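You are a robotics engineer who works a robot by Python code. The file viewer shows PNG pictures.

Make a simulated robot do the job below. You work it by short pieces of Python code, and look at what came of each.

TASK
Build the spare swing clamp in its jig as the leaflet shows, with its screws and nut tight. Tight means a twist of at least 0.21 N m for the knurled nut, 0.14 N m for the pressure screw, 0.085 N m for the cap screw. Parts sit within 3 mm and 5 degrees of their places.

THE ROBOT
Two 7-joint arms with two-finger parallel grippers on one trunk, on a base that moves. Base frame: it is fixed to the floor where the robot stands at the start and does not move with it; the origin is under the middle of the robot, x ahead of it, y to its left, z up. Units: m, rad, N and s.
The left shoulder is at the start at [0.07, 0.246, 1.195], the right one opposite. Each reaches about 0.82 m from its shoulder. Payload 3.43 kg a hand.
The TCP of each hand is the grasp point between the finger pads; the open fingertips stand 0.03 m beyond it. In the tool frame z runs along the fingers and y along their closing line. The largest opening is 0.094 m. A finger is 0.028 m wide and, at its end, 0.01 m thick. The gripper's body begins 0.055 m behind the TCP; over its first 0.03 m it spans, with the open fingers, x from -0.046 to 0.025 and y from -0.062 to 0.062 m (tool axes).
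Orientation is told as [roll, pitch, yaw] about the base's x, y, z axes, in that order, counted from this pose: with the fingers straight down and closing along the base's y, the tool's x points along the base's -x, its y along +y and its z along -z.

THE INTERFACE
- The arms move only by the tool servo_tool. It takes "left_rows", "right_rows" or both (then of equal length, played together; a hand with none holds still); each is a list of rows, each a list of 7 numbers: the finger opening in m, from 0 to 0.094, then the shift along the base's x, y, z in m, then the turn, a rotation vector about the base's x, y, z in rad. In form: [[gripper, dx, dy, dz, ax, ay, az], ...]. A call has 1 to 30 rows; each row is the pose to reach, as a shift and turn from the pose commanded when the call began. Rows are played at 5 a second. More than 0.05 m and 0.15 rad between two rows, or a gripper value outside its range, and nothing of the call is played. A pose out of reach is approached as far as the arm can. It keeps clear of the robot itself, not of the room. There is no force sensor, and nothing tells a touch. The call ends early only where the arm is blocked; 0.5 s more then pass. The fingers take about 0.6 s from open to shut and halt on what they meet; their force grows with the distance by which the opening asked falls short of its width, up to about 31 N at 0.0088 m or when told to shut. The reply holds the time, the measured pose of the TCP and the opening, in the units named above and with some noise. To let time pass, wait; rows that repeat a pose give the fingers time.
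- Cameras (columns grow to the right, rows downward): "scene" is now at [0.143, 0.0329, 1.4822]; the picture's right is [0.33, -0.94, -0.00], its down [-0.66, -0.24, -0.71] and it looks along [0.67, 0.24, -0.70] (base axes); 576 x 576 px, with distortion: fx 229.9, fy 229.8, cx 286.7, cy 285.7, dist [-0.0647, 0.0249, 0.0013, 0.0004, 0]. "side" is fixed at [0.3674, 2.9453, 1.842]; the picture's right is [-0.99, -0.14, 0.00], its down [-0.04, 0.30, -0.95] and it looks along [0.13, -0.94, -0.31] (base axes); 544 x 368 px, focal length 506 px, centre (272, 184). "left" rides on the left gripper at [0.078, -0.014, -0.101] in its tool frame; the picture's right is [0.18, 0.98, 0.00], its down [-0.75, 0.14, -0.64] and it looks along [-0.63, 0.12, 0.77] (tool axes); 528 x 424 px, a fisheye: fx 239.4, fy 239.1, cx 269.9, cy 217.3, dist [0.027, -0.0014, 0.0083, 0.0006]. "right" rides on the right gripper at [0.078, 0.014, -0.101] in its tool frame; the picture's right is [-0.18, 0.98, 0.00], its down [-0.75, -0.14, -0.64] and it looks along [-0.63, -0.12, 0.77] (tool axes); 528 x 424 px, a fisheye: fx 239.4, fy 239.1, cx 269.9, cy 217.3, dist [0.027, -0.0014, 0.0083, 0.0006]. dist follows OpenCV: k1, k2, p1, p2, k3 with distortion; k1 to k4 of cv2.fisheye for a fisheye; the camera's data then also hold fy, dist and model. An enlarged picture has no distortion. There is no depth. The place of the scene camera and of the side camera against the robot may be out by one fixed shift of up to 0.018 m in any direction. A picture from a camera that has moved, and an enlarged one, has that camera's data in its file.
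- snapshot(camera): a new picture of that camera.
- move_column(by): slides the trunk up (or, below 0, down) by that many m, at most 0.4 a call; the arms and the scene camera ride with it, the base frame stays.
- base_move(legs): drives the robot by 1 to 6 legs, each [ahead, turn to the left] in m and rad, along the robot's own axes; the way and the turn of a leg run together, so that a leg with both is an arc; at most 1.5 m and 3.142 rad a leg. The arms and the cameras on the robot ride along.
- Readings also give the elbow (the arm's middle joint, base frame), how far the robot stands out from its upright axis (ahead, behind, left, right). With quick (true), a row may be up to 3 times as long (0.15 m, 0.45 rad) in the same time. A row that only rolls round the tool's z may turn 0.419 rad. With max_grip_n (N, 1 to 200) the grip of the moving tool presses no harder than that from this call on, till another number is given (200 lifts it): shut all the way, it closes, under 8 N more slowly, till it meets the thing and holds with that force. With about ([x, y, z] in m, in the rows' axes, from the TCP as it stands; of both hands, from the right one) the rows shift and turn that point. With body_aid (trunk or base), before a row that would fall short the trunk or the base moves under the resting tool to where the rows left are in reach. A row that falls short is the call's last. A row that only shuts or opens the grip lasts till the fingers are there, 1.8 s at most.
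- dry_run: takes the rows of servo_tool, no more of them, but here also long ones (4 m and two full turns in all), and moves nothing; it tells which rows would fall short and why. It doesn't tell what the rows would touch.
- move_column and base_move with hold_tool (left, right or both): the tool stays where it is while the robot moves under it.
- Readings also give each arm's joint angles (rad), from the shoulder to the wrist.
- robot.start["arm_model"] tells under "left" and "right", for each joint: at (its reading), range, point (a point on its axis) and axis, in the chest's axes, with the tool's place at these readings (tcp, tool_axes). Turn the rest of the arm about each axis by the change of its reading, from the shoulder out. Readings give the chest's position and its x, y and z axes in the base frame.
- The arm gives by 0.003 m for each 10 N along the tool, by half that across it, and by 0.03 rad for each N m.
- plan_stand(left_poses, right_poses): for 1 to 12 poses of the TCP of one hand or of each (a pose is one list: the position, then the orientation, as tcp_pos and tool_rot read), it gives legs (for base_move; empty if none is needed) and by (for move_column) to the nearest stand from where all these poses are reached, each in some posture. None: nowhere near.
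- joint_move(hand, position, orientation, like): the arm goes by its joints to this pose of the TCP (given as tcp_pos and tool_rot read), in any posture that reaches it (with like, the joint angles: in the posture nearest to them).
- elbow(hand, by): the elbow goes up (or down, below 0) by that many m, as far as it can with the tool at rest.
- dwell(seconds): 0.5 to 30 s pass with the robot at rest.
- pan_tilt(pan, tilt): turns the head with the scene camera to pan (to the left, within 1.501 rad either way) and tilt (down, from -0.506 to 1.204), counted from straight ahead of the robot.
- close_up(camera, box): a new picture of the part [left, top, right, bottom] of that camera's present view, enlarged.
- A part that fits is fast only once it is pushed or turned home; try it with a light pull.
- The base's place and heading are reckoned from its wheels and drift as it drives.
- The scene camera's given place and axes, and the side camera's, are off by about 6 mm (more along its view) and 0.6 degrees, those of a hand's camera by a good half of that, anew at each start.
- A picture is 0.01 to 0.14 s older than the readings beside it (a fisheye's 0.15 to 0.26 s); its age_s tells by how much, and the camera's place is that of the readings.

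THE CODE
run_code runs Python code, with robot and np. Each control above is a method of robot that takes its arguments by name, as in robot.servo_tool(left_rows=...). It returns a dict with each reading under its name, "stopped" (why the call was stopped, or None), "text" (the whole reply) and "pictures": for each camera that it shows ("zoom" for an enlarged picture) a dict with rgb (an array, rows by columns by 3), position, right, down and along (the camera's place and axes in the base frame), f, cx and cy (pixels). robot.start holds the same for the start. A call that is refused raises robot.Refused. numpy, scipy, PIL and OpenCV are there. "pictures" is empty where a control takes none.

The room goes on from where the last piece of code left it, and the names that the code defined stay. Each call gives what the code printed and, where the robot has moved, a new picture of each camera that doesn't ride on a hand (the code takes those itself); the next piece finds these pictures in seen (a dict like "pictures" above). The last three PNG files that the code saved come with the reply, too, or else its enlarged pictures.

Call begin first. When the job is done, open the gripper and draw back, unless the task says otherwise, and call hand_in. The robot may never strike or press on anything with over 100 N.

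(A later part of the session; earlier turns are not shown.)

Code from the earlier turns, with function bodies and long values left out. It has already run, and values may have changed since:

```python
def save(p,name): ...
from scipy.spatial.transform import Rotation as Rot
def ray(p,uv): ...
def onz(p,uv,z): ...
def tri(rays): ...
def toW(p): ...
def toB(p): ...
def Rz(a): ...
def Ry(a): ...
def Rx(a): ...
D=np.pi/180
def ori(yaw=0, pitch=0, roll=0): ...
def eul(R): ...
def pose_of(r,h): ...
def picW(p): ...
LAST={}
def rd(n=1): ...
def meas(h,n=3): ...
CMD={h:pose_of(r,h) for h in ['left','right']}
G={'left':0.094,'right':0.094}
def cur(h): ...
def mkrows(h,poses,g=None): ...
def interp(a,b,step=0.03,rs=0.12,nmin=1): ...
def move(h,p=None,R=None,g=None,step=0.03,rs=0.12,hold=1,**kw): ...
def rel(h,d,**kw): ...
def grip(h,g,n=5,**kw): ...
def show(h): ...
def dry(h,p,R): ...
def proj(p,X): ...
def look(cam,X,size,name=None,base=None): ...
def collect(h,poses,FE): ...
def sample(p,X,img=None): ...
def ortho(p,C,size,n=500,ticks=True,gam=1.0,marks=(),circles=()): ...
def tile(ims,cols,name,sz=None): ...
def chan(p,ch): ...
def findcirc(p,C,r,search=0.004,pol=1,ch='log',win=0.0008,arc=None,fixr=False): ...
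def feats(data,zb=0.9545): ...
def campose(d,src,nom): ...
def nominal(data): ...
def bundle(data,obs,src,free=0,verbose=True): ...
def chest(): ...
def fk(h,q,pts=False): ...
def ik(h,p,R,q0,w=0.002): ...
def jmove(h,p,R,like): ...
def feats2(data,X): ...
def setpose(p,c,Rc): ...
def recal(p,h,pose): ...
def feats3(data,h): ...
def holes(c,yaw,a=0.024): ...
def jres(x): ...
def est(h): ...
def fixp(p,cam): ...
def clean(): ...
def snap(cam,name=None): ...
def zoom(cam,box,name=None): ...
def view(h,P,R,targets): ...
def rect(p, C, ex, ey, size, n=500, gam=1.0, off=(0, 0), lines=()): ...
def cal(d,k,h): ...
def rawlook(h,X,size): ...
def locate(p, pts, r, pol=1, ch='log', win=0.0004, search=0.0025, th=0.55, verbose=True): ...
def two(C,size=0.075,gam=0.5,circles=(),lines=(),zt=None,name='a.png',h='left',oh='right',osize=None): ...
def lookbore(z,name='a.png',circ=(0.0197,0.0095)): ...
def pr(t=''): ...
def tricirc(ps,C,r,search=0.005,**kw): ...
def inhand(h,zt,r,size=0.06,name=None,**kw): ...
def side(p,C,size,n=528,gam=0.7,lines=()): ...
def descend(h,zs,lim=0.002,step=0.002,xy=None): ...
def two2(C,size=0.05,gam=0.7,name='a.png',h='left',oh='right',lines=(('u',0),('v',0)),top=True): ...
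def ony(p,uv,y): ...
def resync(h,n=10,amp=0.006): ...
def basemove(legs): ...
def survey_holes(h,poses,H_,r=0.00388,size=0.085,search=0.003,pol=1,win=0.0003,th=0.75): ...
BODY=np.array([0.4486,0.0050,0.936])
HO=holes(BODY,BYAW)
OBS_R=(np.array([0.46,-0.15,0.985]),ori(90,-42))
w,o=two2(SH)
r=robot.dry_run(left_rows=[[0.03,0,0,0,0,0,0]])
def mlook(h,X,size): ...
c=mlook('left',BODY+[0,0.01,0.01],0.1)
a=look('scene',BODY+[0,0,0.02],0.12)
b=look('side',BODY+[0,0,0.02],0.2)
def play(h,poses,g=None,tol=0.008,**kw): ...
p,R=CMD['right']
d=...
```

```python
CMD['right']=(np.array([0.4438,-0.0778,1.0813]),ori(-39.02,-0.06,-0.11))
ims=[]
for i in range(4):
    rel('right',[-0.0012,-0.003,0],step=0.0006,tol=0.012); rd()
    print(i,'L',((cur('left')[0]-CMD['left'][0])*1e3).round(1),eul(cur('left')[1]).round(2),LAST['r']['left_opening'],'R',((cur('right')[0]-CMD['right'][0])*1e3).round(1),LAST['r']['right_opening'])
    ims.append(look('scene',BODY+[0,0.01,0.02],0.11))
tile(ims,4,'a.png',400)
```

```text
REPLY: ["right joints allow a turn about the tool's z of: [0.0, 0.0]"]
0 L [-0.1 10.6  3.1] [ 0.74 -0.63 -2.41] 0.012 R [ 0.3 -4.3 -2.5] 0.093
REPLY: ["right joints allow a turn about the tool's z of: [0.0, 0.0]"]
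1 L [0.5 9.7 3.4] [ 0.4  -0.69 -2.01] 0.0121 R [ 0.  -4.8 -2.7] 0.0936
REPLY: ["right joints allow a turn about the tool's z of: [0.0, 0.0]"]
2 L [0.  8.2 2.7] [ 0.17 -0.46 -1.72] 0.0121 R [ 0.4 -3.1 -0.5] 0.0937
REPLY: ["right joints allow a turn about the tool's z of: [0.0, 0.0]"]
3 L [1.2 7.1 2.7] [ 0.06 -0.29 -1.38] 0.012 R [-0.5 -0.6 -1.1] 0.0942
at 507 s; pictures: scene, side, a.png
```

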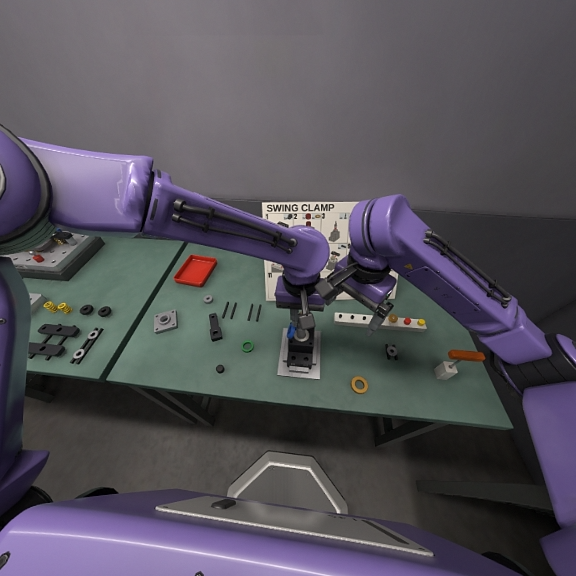

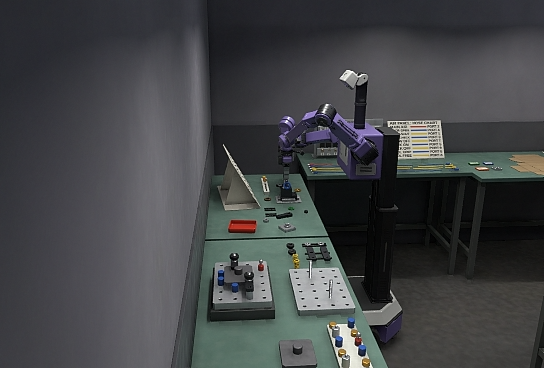

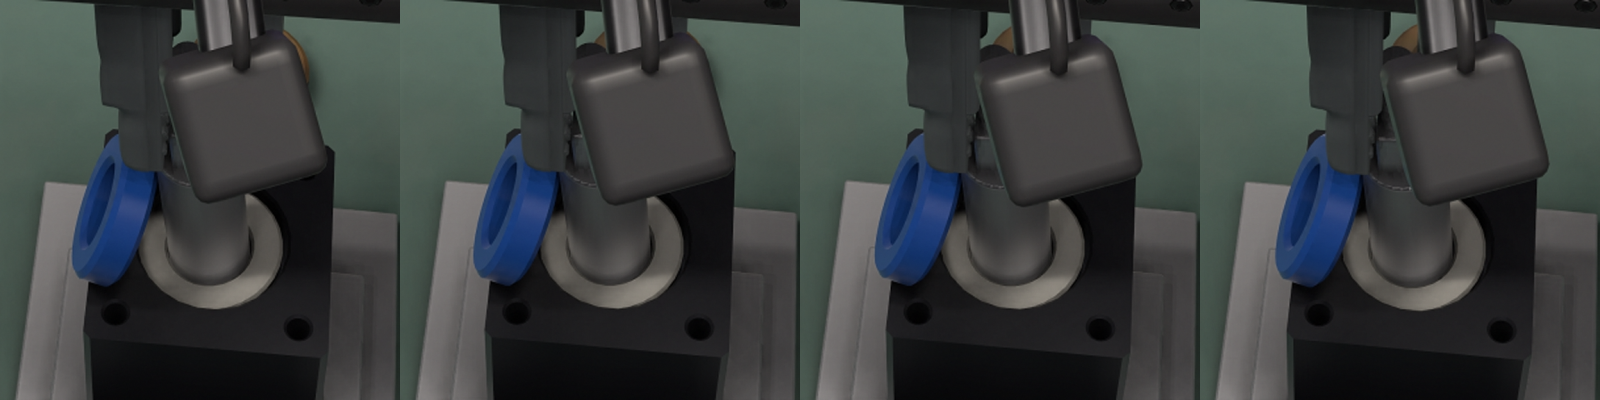

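```python
ims=[]
for d,st in [([-0.0015,-0.004,0],0.0008),([-0.002,-0.006,0],0.001),([-0.008,-0.02,0],0.004),([-0.02,-0.05,0],0.01)]:
    rel('right',d,step=st,tol=0.012); rd()
    print('L',((cur('left')[0]-CMD['left'][0])*1e3).round(1),eul(cur('left')[1]).round(2),LAST['r']['left_opening'],'R',((cur('right')[0]-CMD['right'][0])*1e3).round(1),LAST['r']['right_opening'])
    ims.append(look('scene',BODY+[0,0.01,0.02],0.11))
tile(ims,4,'a.png',400); show('right')
```

```text
REPLY: ["right joints allow a turn about the tool's z of: [0.175, 0.0]"]
L [1.1 7.1 2.6] [ 0.06 -0.29 -1.38] 0.012 R [-1.2 -0.8 -0.1] 0.0942
REPLY: ["right joints allow a turn about the tool's z of: [0.175, 0.0]"]
L [1.1 7.1 2.6] [ 0.06 -0.29 -1.38] 0.012 R [-0.8 -0.5  0.7] 0.0942
REPLY: ['right hand out of reach, approached as far as the arm can: row 6 (row 6: joint 6, 7 at its end (1 is at the shoulder); short by 0.004 m and 0.0 rad)', "right joints allow a turn about the tool's z of: [0.349, 0.0]"]
right at [ 0.4266 -0.1161  1.0805] ypr [-39.19   0.06   0.11] open 0.0942 | meas-cmd mm [-0.9  3.7 -0.8] q [1.21, 0.637, 2.201, 2.025, -0.391, -2.845, -3.03]
Traceback (most recent call last):
  File "code77", line 4, in <module>
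    rel('right',d,step=st,tol=0.012); rd()
    ~~~^^^^^^^^^^^^^^^^^^^^^^^^^^^^^
  File "code9", line 30, in rel
    def rel(h,d,**kw): return move(h,CMD[h][0]+np.array(d,float),**kw)
                              ~~~~^^^^^^^^^^^^^^^^^^^^^^^^^^^^^^^^^^^^
  File "code9", line 29, in move
    return play(h,ps,g,**kw)
  File "code75", line 16, in play
    show(h); raise RuntimeError('off target: %.1f mm %.1f deg'%(e*1e3,a/D))
             ^^^^^^^^^^^^^^^^^^^^^^^^^^^^^^^^^^^^^^^^^^^^^^^^^^^^^^^^^^^^^^
RuntimeError: off target: 3.9 mm 0.3 deg
at 513 s; pictures: scene, side, 1032_zoom.png, 1037_zoom.png
```

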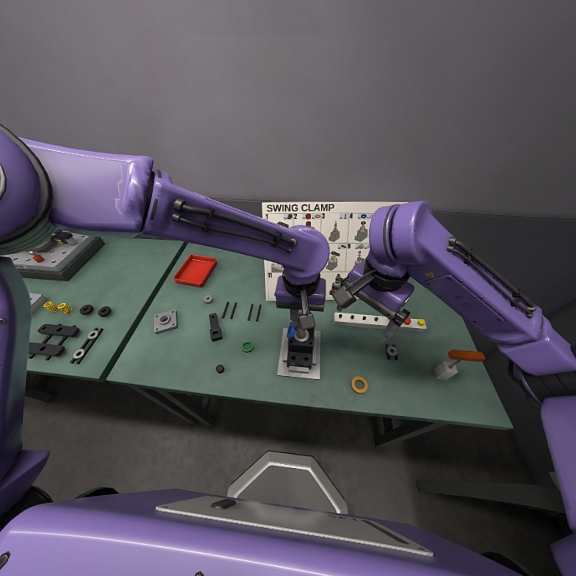

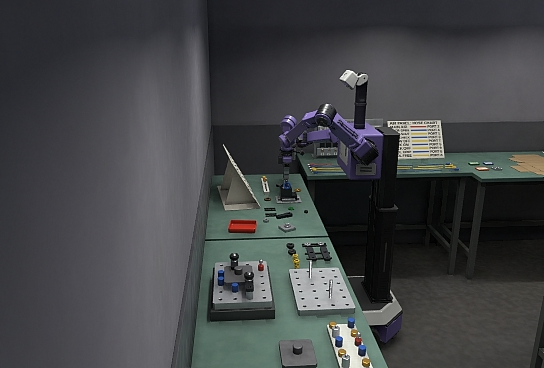

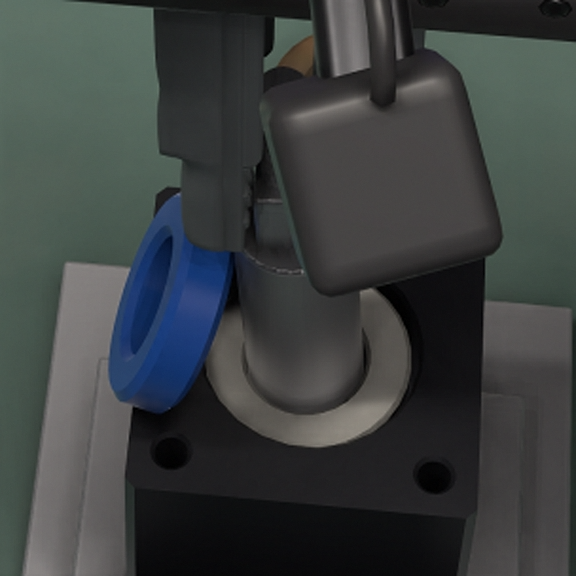

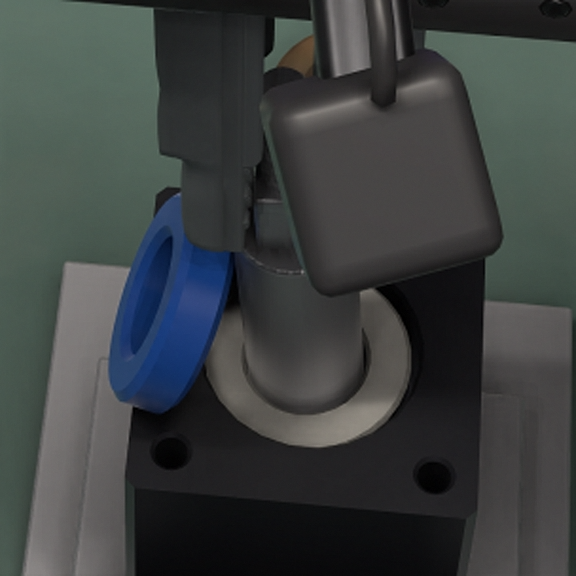

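```python
CMD['right']=cur('right')
ims=[]
for i in range(3):
    rel('left',[-0.0002,-0.0015,0],step=0.0004,tol=0.015); rd()
    print('L',(cur('left')[0]*1e3).round(1),eul(cur('left')[1]).round(2),LAST['r']['left_opening'])
    ims.append(mlook('left',BODY+[0,0.01,0.02],0.1))
tile(ims,3,'a.png',500)
```

```text
REPLY: ["left joints allow a turn about the tool's z of: [5.411, -1.745]"]
L [ 448.5   12.3 1019.3] [ 0.17 -0.23 -1.15] 0.012
REPLY: ["left joints allow a turn about the tool's z of: [5.411, -1.745]"]
L [ 448.3   12.  1019.3] [ 0.23 -0.29 -1.2 ] 0.0119
REPLY: ["left joints allow a turn about the tool's z of: [5.411, -1.745]"]
L [ 447.1   11.3 1020.3] [ 0.29 -0.34 -0.97] 0.0121
at 517 s; pictures: scene, side, a.png
```

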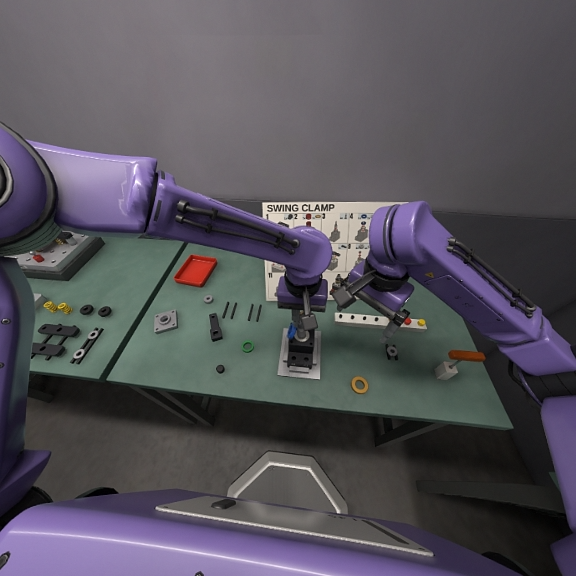

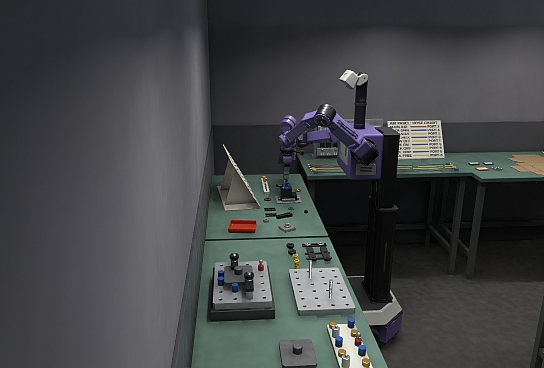

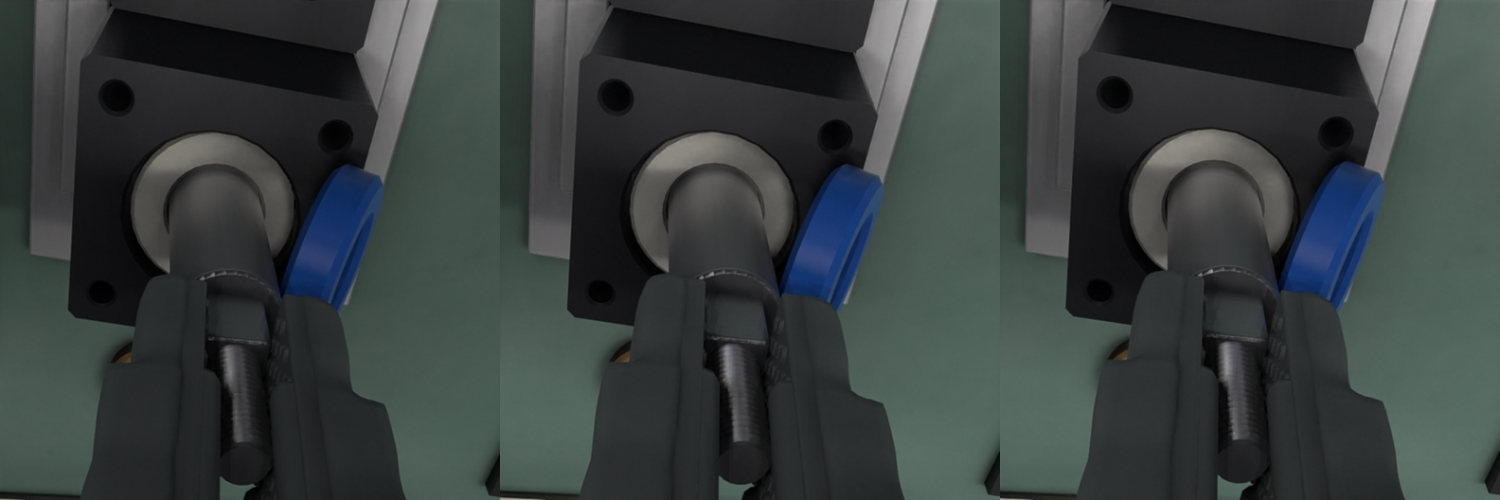

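```python
rel('left',[0.0006,0.0035,0],step=0.0007,tol=0.015); rd(); print('L',(cur('left')[0]*1e3).round(1),eul(cur('left')[1]).round(2))
r=robot.elbow(hand='right',by=0.1); LAST['r']=r; print(r['text'])
CMD['right']=cur('right')
print(dry('right',[0.40,-0.25,1.12],ori(-39)))
```

```text
REPLY: ["left joints allow a turn about the tool's z of: [5.411, -1.745]"]
L [ 447.2   10.9 1020.1] [ 0.34 -0.29 -1.49]
time: 520.0
left_tcp_pos: [0.651, 0.2841, 1.0201]
left_tool_rot: [-0.026, -0.005, 0.216]
left_opening: 0.0121
left_joint angles: [2.37, 0.08, 0.791, 1.754, -0.403, -1.096, 1.328]
left_elbow: [0.4383, 0.4885, 1.3836]
right_tcp_pos: [0.6572, 0.1546, 1.0815]
right_tool_rot: [0.002, 0.0, -0.475]
right_opening: 0.0942
right_joint angles: [1.21, 0.637, 2.201, 2.025, -0.391, -2.847, -3.03]
right_elbow: [0.6053, -0.1361, 1.1192]
right hand out of reach, approached as far as the arm can: row 1
trunk travel left (down, up): [-0.768, 0.072]
robot x, y, heading: [0.2175, 0.1802, 0.224]
stands out: [0.503, 0.272, 0.315, 0.477]
chest position: [0.217, 0.1794, 1.1874]
chest axes: [[0.9743, 0.2253, 0.0001], [-0.2253, 0.9743, 0.0021], [0.0004, -0.002, 1.0]]
head pan, tilt: [0.101, 0.848]
right hand would fall short: row 1 (row 1: joint 6, 7 at its end (1 is at the shoulder); short by 0.13 m and 0.0 rad; another posture of the arm reaches the last pose; with body_aid the robot looks for a place from which the rows are in reach)
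at 520 s; pictures: scene, side
```

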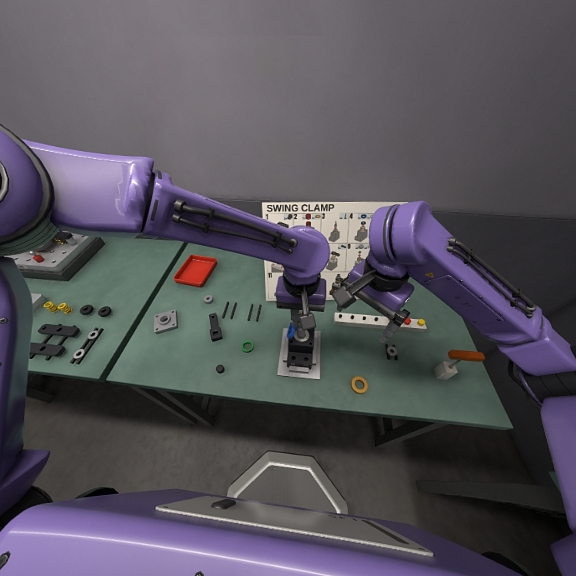

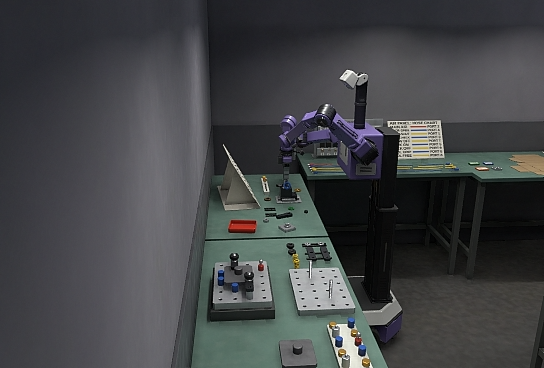

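```python
for P,y in [([0.41,-0.17,1.08],-55),([0.40,-0.2,1.08],-65),([0.40,-0.22,1.08],-75),([0.42,-0.22,1.08],-80),([0.40,-0.25,1.09],-90),([0.40,-0.2,1.08],-90)]:
    ps=interp(CMD['right'],(np.array(P),ori(y)),0.01,0.1)
    print(P,y,robot.dry_run(right_rows=mkrows('right',ps))['text'])
```

```text
[0.41, -0.17, 1.08] -55 every row is in reach
[0.4, -0.2, 1.08] -65 every row is in reach
[0.4, -0.22, 1.08] -75 every row is in reach
[0.42, -0.22, 1.08] -80 every row is in reach
[0.4, -0.25, 1.09] -90 every row is in reach
[0.4, -0.2, 1.08] -90 every row is in reach
at 520 s; pictures: scene, side
```

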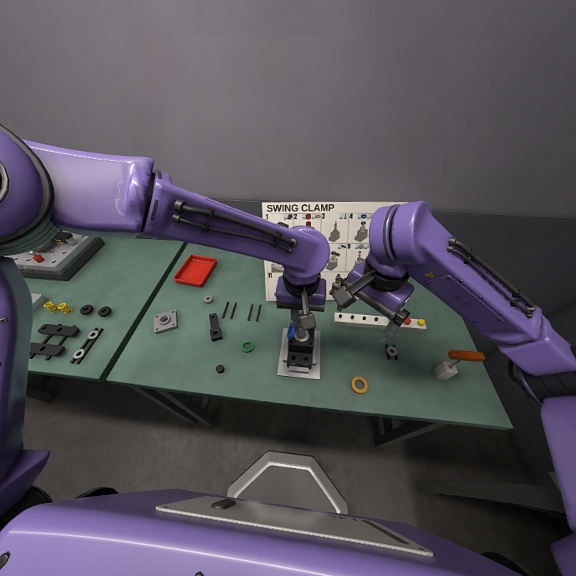

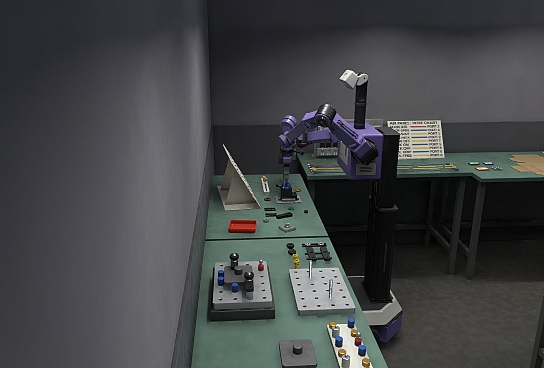

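```python
def play(h,poses,g=None,tol=0.008,**kw):
    r=None
    for i in range(0,len(poses),30):
        ch=poses[i:i+30]; rows=mkrows(h,ch,g)
        t=robot.dry_run(**{h+'_rows':rows})['text']
        if 'every row is in reach' not in t: raise RuntimeError('dry run: '+t)
        r=robot.servo_tool(**{h+'_rows':rows},**kw); LAST['r']=r; G[h]=rows[-1][0]
        extra=[l for l in r['text'].split('\n') if not l.startswith(('time','left_','right_','trunk travel','robot x','stands out','chest ','head pan')) and 'joints allow' not in l]
        if extra: print('REPLY:',extra)
        if r['stopped'] or any(('short' in l or 'out of reach' in l) for l in extra):
            CMD[h]=pose_of(r,h); show(h); raise RuntimeError('stopped: '+str(r['stopped']))
        CMD[h]=(np.array(ch[-1][0],float),ch[-1][1])
        pm,Rm=pose_of(r,h); e=np.linalg.norm(pm-CMD[h][0]); a=np.linalg.norm(Rot.from_matrix(Rm@CMD[h][1].T).as_rotvec())
        if e>tol or a>tol*6:
            show(h); raise RuntimeError('off target: %.1f mm %.1f deg'%(e*1e3,a/D))
    return r
def elb(h): return toW(LAST['r'][h+'_elbow'])
move('right',[0.40,-0.22,1.085],ori(-75),step=0.01,rs=0.1); show('right'); print(elb('right'))
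move('right',[0.40,-0.25,1.09],ori(-130),step=0.01,rs=0.1); show('right'); print(elb('right'))
r=robot.elbow(hand='right',by=0.2); LAST['r']=r; show('right'); print(elb('right'))
```

```text
right at [ 0.3996 -0.2196  1.0848] ypr [-75.17  -0.11   0.  ] open 0.0942 | meas-cmd mm [-0.4  0.4 -0.2] q [1.18, 1.052, 2.265, 2.204, -0.471, -2.585, -2.808]
[ 0.2367 -0.48    1.1438]
right at [ 0.3996 -0.2494  1.091 ] ypr [-130.23    0.17   -0.17] open 0.0942 | meas-cmd mm [-0.4  0.6  1. ] q [1.421, 1.216, 2.03, 2.199, -0.538, -2.361, -2.117]
[ 0.2062 -0.5012  1.1806]
right at [ 0.3996 -0.2489  1.0912] ypr [-130.23    0.17   -0.17] open 0.0942 | meas-cmd mm [-0.4  1.1  1.2] q [2.925, 0.82, 0.351, 2.201, -0.51, -1.428, -2.861]
[ 0.1491 -0.4477  1.3858]
at 528 s; pictures: scene, side
```

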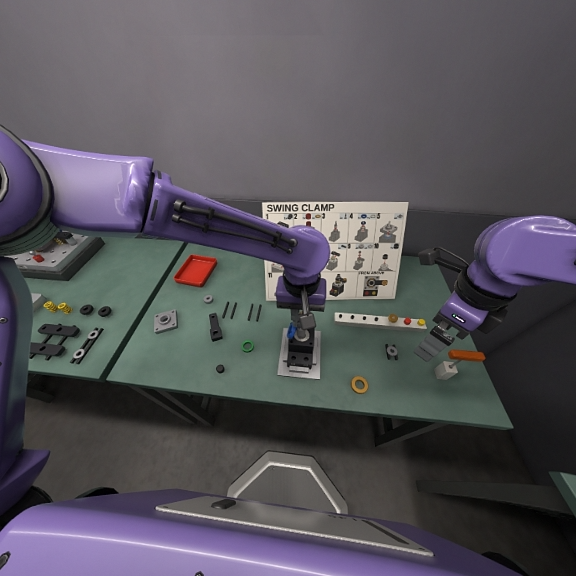

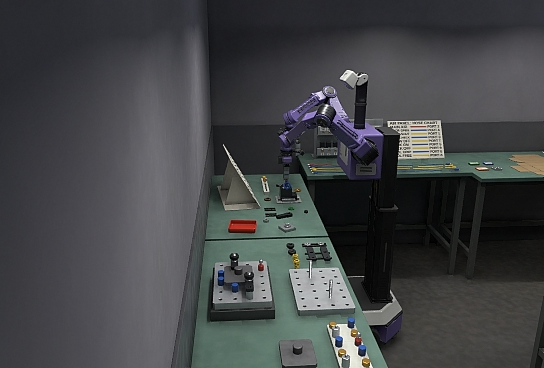

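```python
def spin(h,deg,dp=(0,0,0),per=0.14,hold=1,about=None,**kw):
    p0,R_=CMD[h]; n=max(1,int(np.ceil(abs(deg*D)/per))); dp=np.array(dp,float); ps=[]
    for k in range(1,n+1):
        Q=Rz(deg*D*k/n); p=p0+dp*k/n
        if about is not None: p=p+(Q@(p0-about)+about-p0)
        ps.append((p,Q@R_))
    ps+=[ps[-1]]*hold; r=None
    m=max(1,min(30,int(2.9/per)))
    for i in range(0,len(ps),m): r=play(h,ps[i:i+m],**kw)
    return r
spin('right',-140); show('right'); resync('right',6)
P=np.array([0.345,-0.125,1.0]); R=ori(50,-38); print(dry('right',P,R))
move('right',[0.35,-0.16,1.08],R); move('right',P,R); rd(); show('right')
o=look('right',BODY+[0,0.005,0.03],0.11); save(snap('right'),'b.png')
tile([o,side(o,BODY+[0,0,0.03],0.1,lines=[('u',0),('v',0.936)])],2,'a.png')
```

```text
right at [ 0.3999 -0.2494  1.0908] ypr [89.55 -0.34 -0.23] open 0.0942 | meas-cmd mm [-0.1  0.6  0.8] q [2.738, 1.045, 0.592, 2.204, -0.606, -1.66, -0.197]
right resync [ 0.19  0.21 -0.3 ] [ 7.13 -4.21 -6.83] [0.99 0.98 0.5 ]
right hand would fall short: row 1 (row 1: joint 4 at its end (1 is at the shoulder); short by 0.063 m and 0.349 rad; the last pose is in reach with the trunk moved by -0.2 m; with body_aid the robot looks for a place from which the rows are in reach)
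Traceback (most recent call last):
  File "code82", line 14, in <module>
    move('right',[0.35,-0.16,1.08],R); move('right',P,R); rd(); show('right')
    ~~~~^^^^^^^^^^^^^^^^^^^^^^^^^^^^^
  File "code9", line 29, in move
    return play(h,ps,g,**kw)
  File "code81", line 7, in play
    if 'every row is in reach' not in t: raise RuntimeError('dry run: '+t)
                                         ^^^^^^^^^^^^^^^^^^^^^^^^^^^^^^^^^
RuntimeError: dry run: right hand would fall short: row 6, 7, 8, 9 (row 6: joint 4 at its end (1 is at the shoulder); short by 0.006 m and 0.052 rad; the last pose is in reach with the trunk moved by -0.15 m; with body_aid the robot looks for a place from which the rows are in reach)
at 538 s; pictures: scene, side
```

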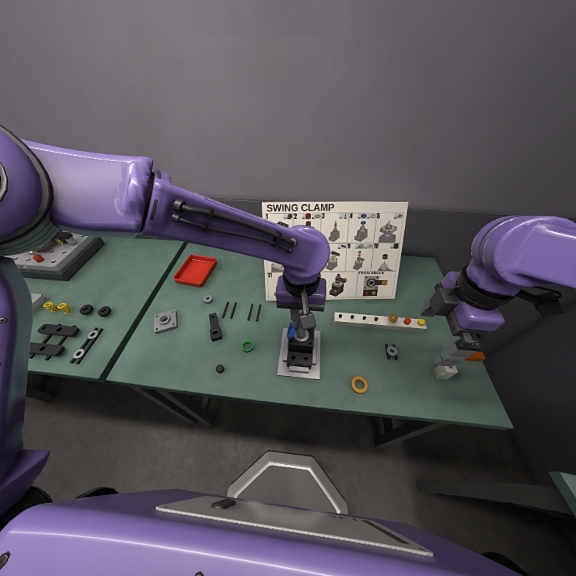

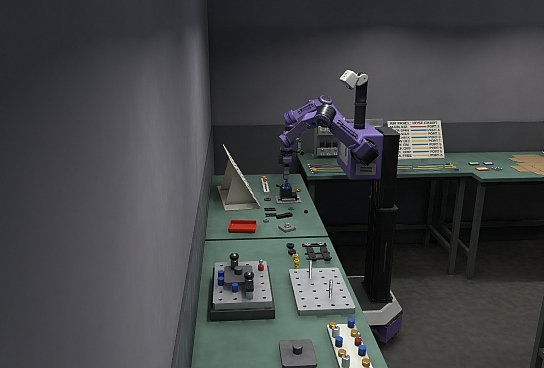

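```python
P=np.array([0.37,-0.13,0.97]); R=ori(55,-18); print(dry('right',P,R))
move('right',[0.38,-0.17,1.06],ori(60,-10)); move('right',P,R); rd(); show('right'); print(elb('right'))
o=look('right',BODY+[0,0.005,0.03],0.11); save(snap('right'),'b.png')
tile([o,side(o,BODY+[0,0,0.03],0.1,lines=[('u',0),('v',0.936)])],2,'a.png'); print(o['position'])
```

```text
every row is in reach
right at [ 0.3705 -0.1298  0.9718] ypr [ 55.12 -17.93   0.11] open 0.0942 | meas-cmd mm [0.5 0.2 1.8] q [2.438, 0.81, 0.583, 2.44, -1.325, -0.808, 0.653]
[ 0.2355 -0.4383  1.3338]
[ 0.3024 -0.2069  1.0404]
at 541 s; pictures: scene, side, b.png, a.png
```

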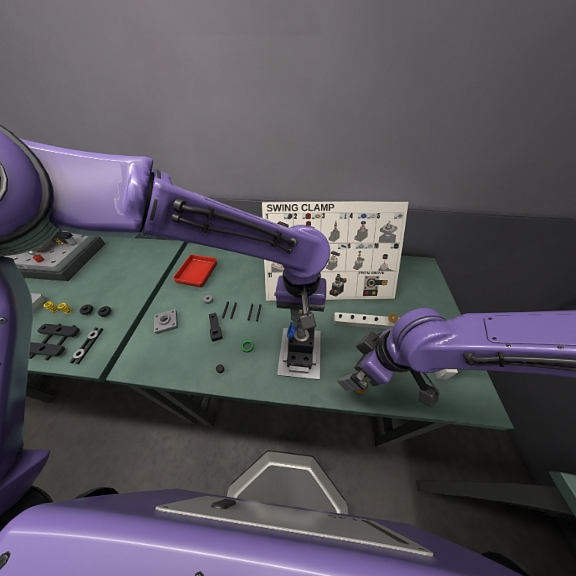

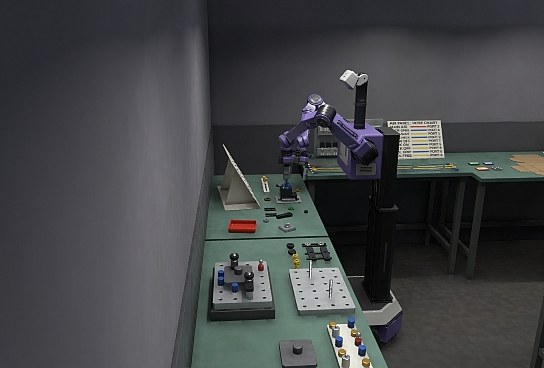

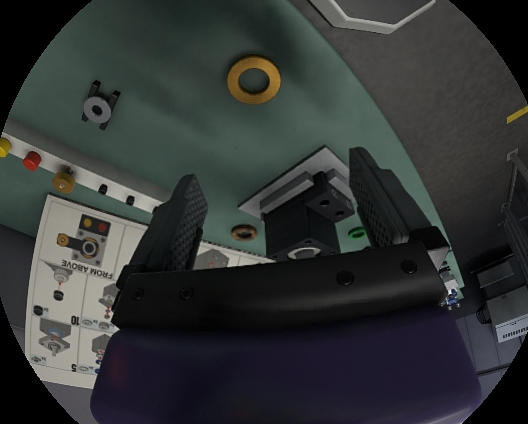

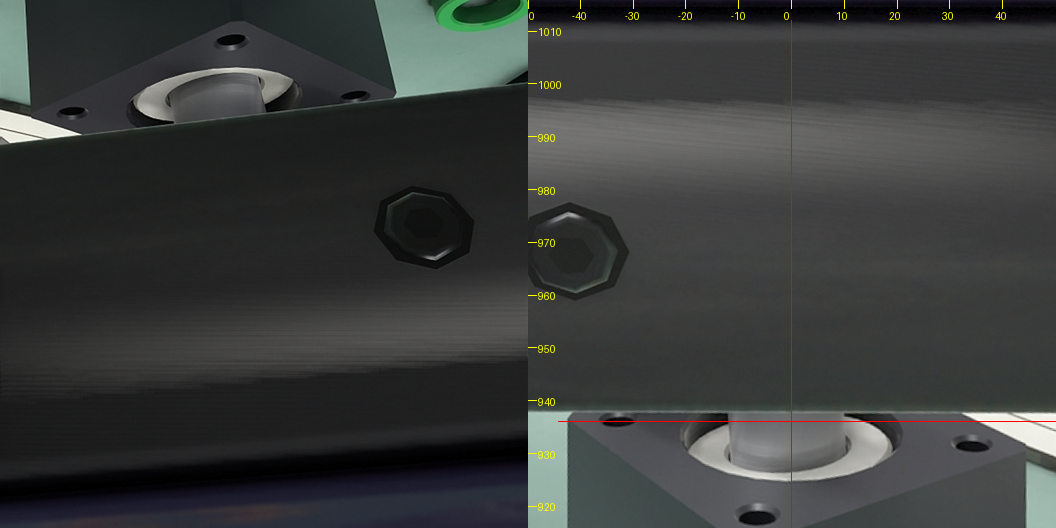

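```python
P=np.array([0.375,-0.135,1.03]); R=ori(57,-20); print(dry('right',P,R))
move('right',P,R); rd(); show('right')
o=look('right',BODY+[0,0.005,0.03],0.11)
tile([o,side(o,BODY+[0,0,0.03],0.1,lines=[('u',0),('v',0.936)])],2,'a.png'); print(o['position'])
```

```text
every row is in reach
right at [ 0.376  -0.1326  1.031 ] ypr [ 57.01 -19.94   0.06] open 0.0942 | meas-cmd mm [1.  2.4 1. ] q [2.592, 0.934, 0.635, 2.443, -1.049, -0.96, 0.485]
[ 0.3087 -0.2157  1.0966]
at 543 s; pictures: scene, side, a.png
```

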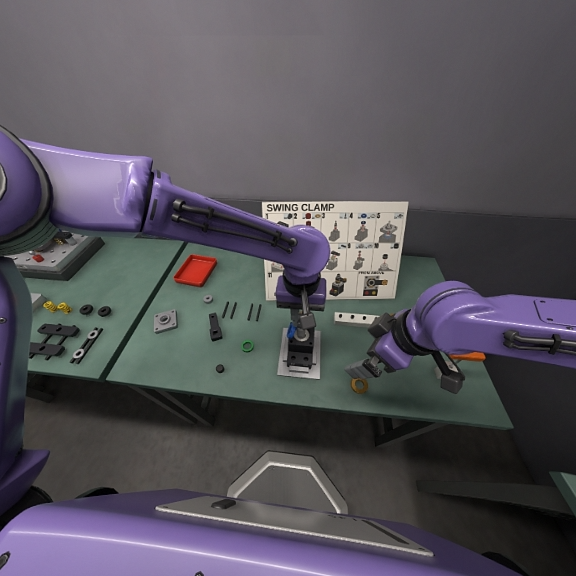

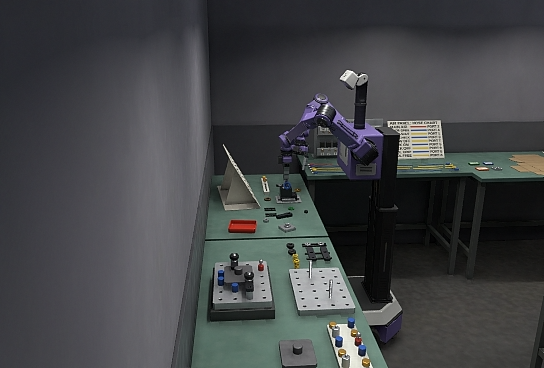

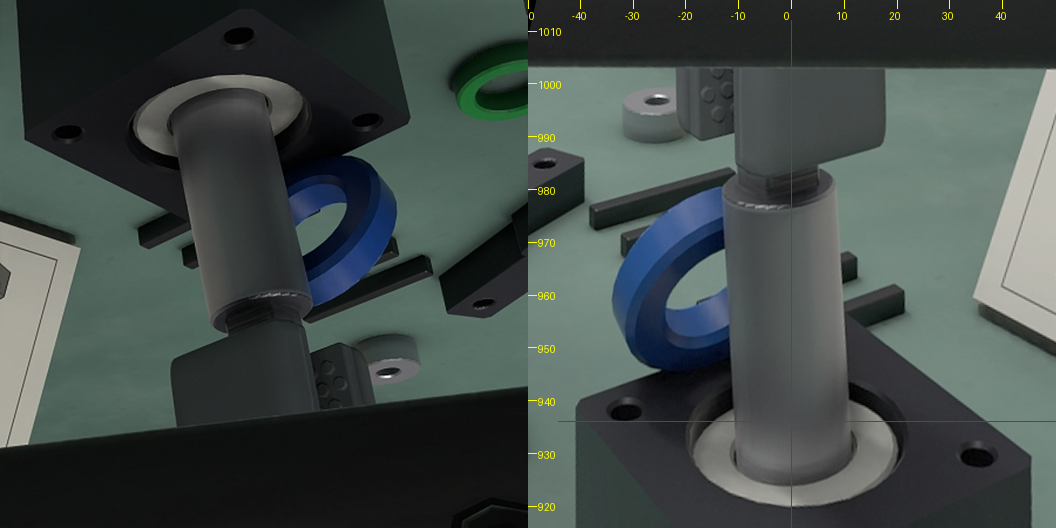

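```python
ims=[]
play('left',[(CMD['left'][0],CMD['left'][1],g) for g in [0.011,0.0125,0.014,0.016,0.019,0.022,0.025,0.025,0.025]],tol=0.02); rd()
print('L',(cur('left')[0]*1e3).round(1),eul(cur('left')[1]).round(2),LAST['r']['left_opening'])
o=look('right',BODY+[0,0.005,0.03],0.11); c=mlook('left',BODY+[0,0.01,0.02],0.1)
tile([c,side(o,BODY+[0,0,0.03],0.1,lines=[('u',0),('v',0.936)])],2,'a.png')
```

```text
L [ 447.8   17.6 1018.1] [-0.17  0.11 -0.23] 0.0251
at 546 s; pictures: scene, side, a.png
```

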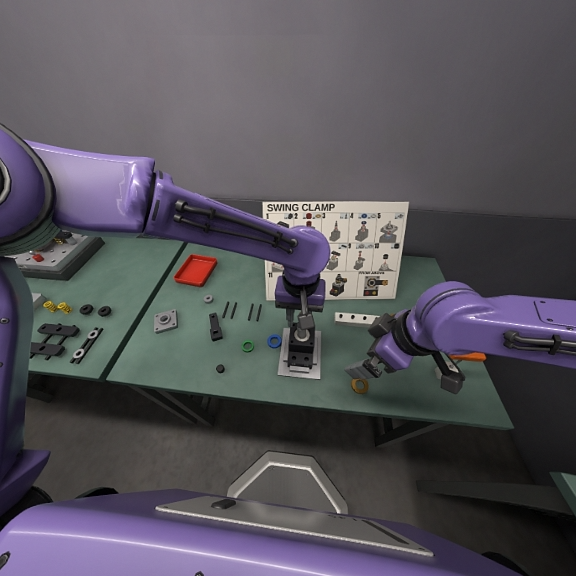

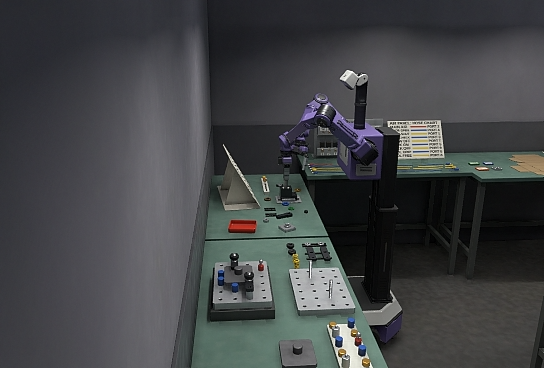

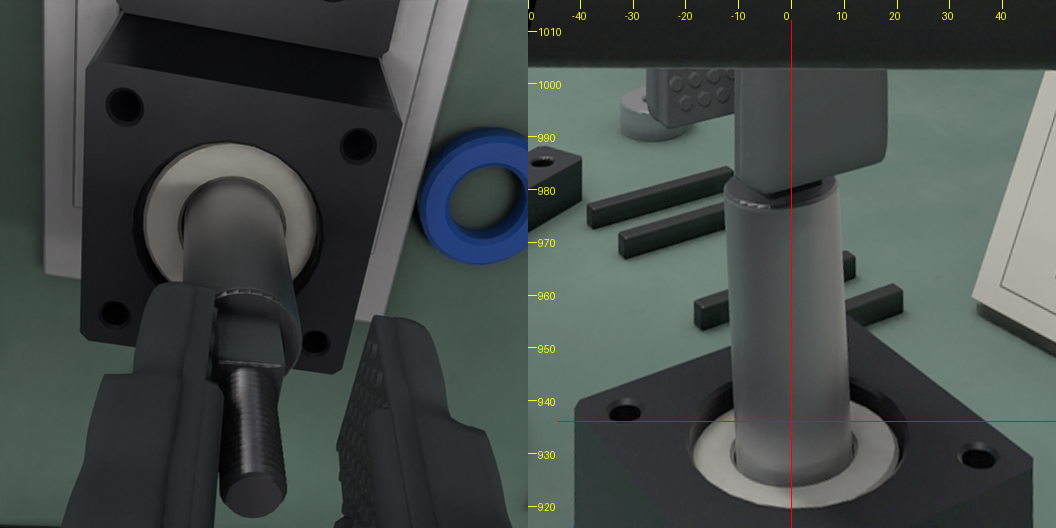

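```python
play('left',[(CMD['left'][0],CMD['left'][1],g) for g in [0.03,0.035,0.04,0.045,0.05,0.055,0.06,0.065,0.065,0.065]],tol=0.05); rd()
print('L',(cur('left')[0]*1e3).round(1),eul(cur('left')[1]).round(2),LAST['r']['left_opening'])
o=look('right',BODY+[0,0.005,0.03],0.11); c=mlook('left',BODY+[0,0.0,0.02],0.1)
tile([c,side(o,BODY+[0,0,0.03],0.1,lines=[('u',0),('v',0.936)])],2,'a.png')
```

```text
L [ 448.1   17.6 1016.4] [-0.17 -0.11  0.17] 0.0644
at 549 s; pictures: scene, side, a.png
```

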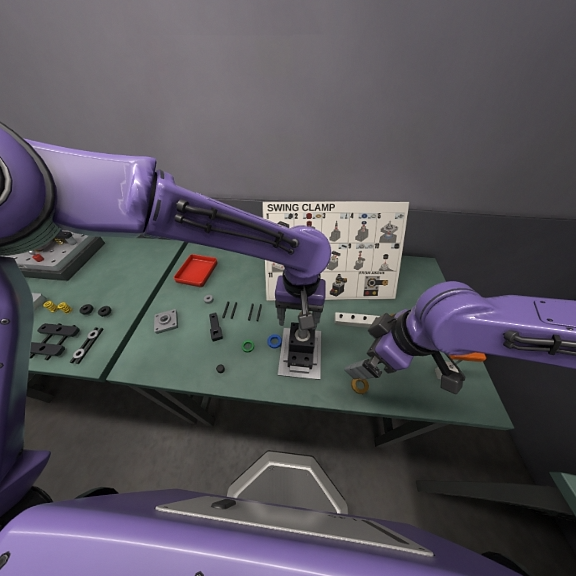

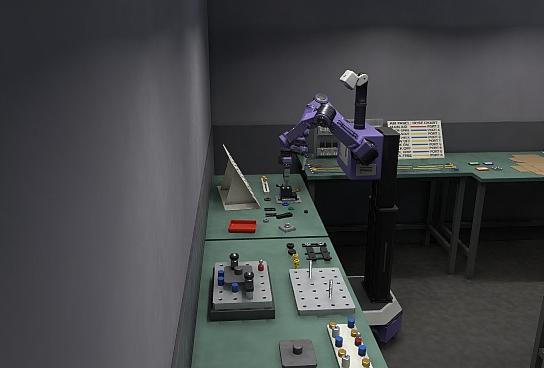

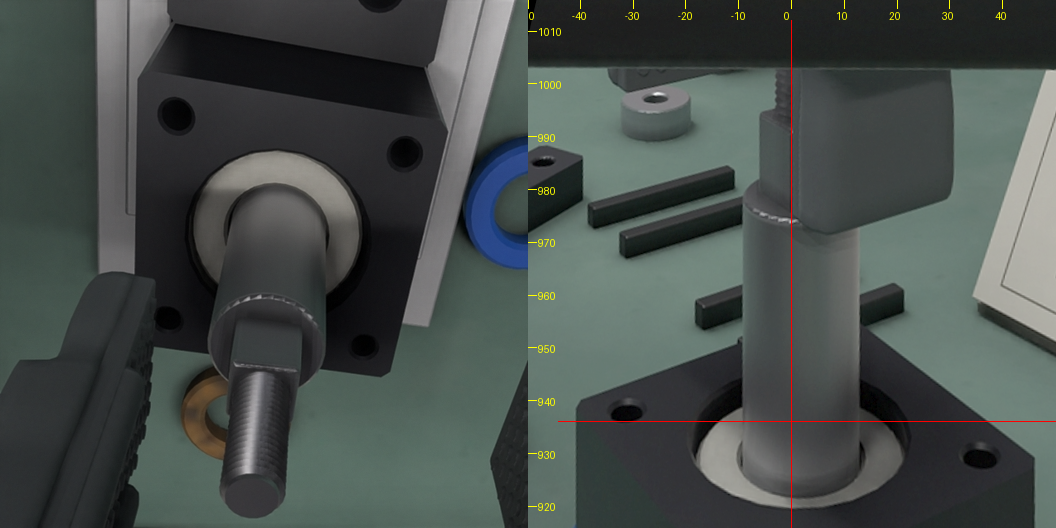

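```python
CMD['left']=cur('left')
rel('left',[0,0,0.07],step=0.012)
move('right',[0.42,-0.19,1.08],ori(80,-20)); resync('right',10)
move('left',[0.46,0.10,1.09],ori(0)); resync('left',10)
o,ims=survey_holes('left',[([0.49,0.02,1.075],ori(0)),([0.48,-0.01,1.075],ori(-45)),([0.45,-0.02,1.075],ori(-90)),([0.49,0.03,1.075],ori(35))],HO)
print(o.mean(0)); tile([ortho(w,BODY,0.08,400,gam=0.6,circles=[(x,0.00388) for x in HO]) for w in ims],4,'a.png')
move('left',[0.47,0.11,1.08],ori(0)); rd(); b1=snap('left','b.png')
```

```text
right resync [0.18 0.78 0.46] [-3.34  2.98  1.33] [0.79 0.43 0.77]
left resync [-0.23  0.48  1.19] [-1.17  0.25  3.87] [0.74 0.26 0.75]
4 centre 449.23 5.69 dyaw 0.01 scale 1.0029 cam [-0.042 -0.001  0.239]
3 centre 448.90 5.51 dyaw 0.19 scale 1.0040 cam [-0.038  0.032  0.239]
2 centre 448.41 5.48 dyaw 0.20 scale 1.0000 cam [-0.015  0.058  0.238]
4 centre 449.15 5.80 dyaw 0.09 scale 0.9995 cam [-0.018 -0.036  0.239]
[0.4489 0.0056 0.0022 1.0016]
at 586 s; pictures: scene, side, a.png, b.png
```

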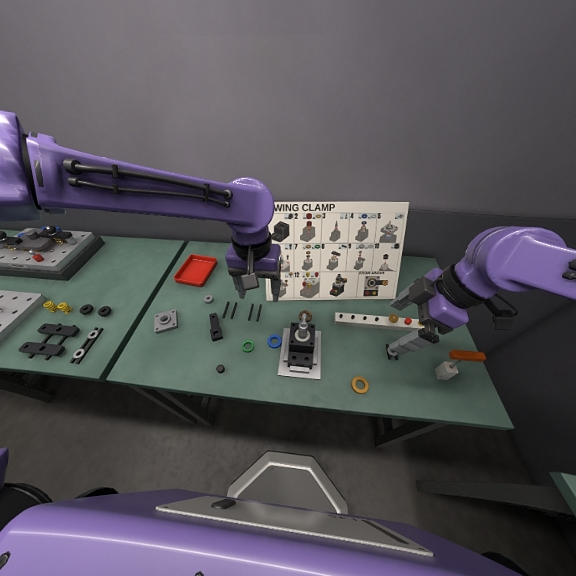

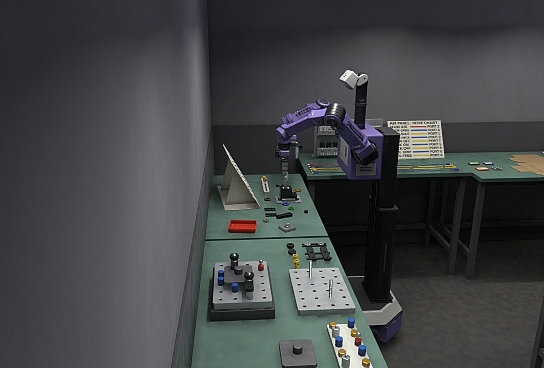

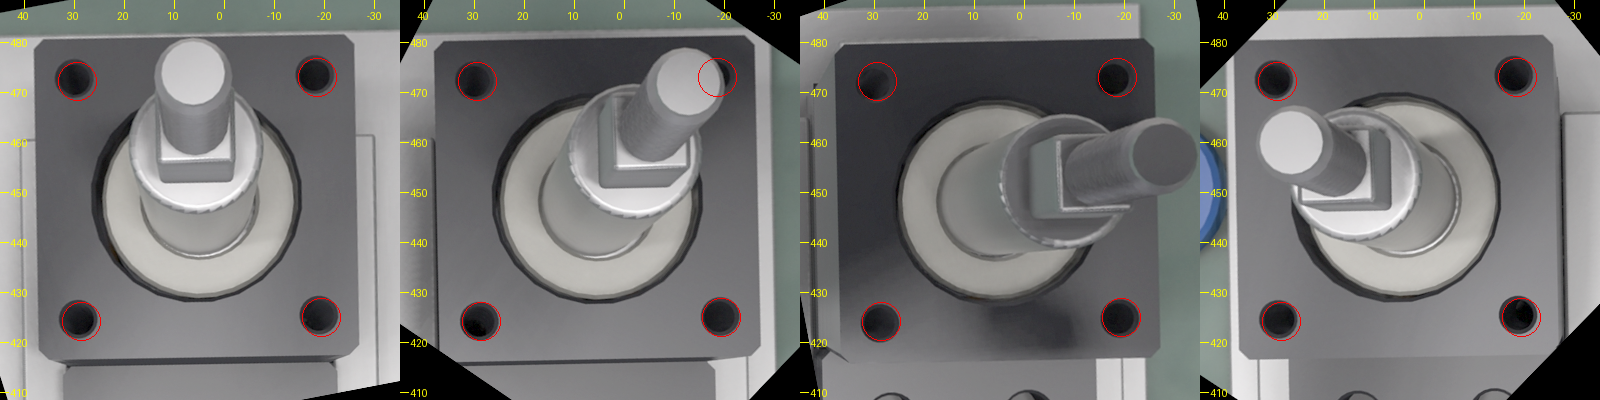

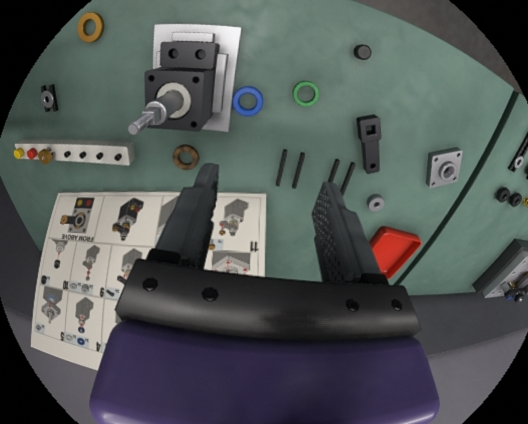

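```python
BODY=np.array([0.4488,0.0054,0.936]); BYAW=0.018; HO=holes(BODY,BYAW); SH=np.array([BODY[0],BODY[1],0.9815])
X=onz(b1,(248,101),0.8675); bb=look('left',X,0.08)
f=findcirc(bb,X,0.020,0.005,-1,ch='br',arc=(0,100)); print(f['C'],f['r'],f['inl']); BL=f['C']
for w in ims: pass
RT=tricirc(ims,[BODY[0],BODY[1],1.023],0.004,search=0.004,pol=0,win=0.0004)
move('left',[0.45,0.13,1.0],ori(-90),g=0.052); rd()
s1=look('scene',[0.45,0.13,1.07],0.32)
tile([ortho(bb,BL,0.08,528,circles=[(BL,0.02)]),rect(s1,[0.45,0.13,1.06],[0,-1,0],[0,0,1],0.26,528,off=(0,0.06),lines=[('u',0)])],2,'a.png')
```

```text
[0.4567 0.0813 0.8675] 0.019959195064012742 0.9714285714285714
tri [ 449.25    5.47 1023.83] [0.15 0.25 0.5  0.13] [(np.float64(3.99), 0.82), (np.float64(4.18), 0.64), (np.float64(3.94), 0.8), (np.float64(3.96), 1.0)]
at 590 s; pictures: scene, side, a.png
```

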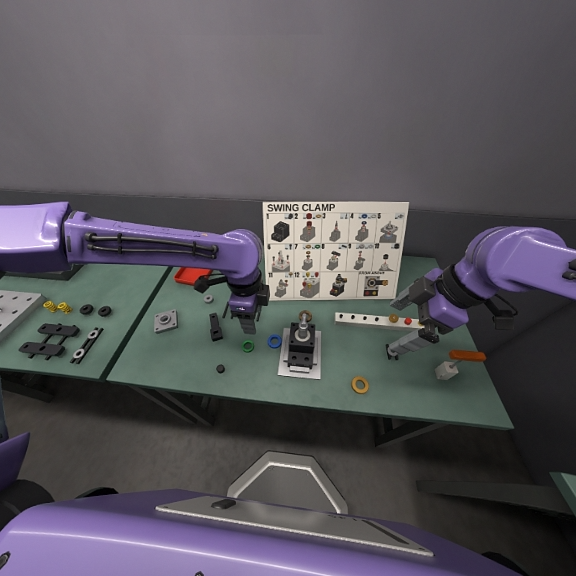

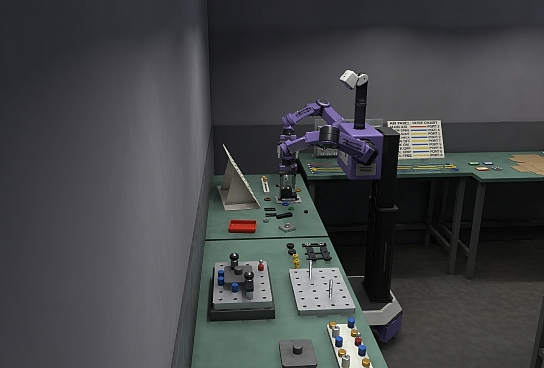

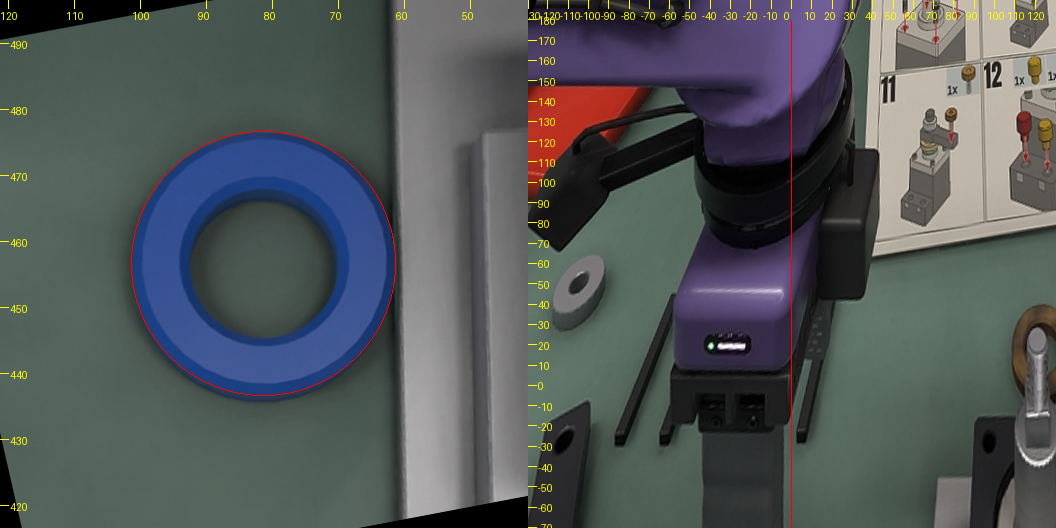

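```python
move('left',[BL[0],BL[1]+0.005,0.97],step=0.01); move('left',[BL[0],BL[1],0.92],step=0.01); rd(); pr()
bb=look('left',BL,0.07)
f=findcirc(bb,[BL[0],BL[1],0.8675],0.020,0.004,-1,ch='br',arc=(-90,100)); print(f['C'],f['r'],f['inl'])
assert np.linalg.norm(f['C']-BL)<0.002
BL=(BL+f['C'])/2
move('left',[BL[0],BL[1],0.90],step=0.008); move('left',[BL[0],BL[1],0.8930],step=0.002); rd(); pr()
grip('left',0.0,n=8,max_grip_n=18); show('left')
rel('left',[0,0.005,0.02],step=0.005); rd()
v1=inhand('left',0.0255,0.020,name='a.png',pol=-1,ch='br',arc=(-90,60))
move('left',[BL[0],0.10,1.08],step=0.02)
move('right',[0.45,-0.17,1.07],ori(90,-42)); move('right',*OBS_R); show('right'); print(elb('right'))
```

```text
cmd [456.7  81.3 920. ] dev [ 0.6 -0.5 -2.1] [-90.01   0.11   0.  ]
[0.4563 0.0799 0.8675] 0.020045821650875147 0.7
 cmd [456.5  80.6 893. ] dev [-0.3 -1.  -0.9] [-90.01   0.11   0.  ]
left at [0.4566 0.0795 0.892 ] ypr [-90.01   0.11   0.  ] open 0.0378 | meas-cmd mm [ 0.1 -1.1 -1. ] q [1.881, 0.379, 0.918, 1.785, -1.037, -1.182, -0.016]
in hand [-0.55  0.26 25.5 ] r 20.13 inl 0.73
right at [ 0.4592 -0.1499  0.9854] ypr [ 90.3  -42.28  -0.34] open 0.0942 | meas-cmd mm [-0.8  0.1  0.4] q [2.08, 1.084, 0.803, 1.993, -0.517, -0.881, -0.956]
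[ 0.2198 -0.489   1.2453]
at 605 s; pictures: scene, side, a.png
```

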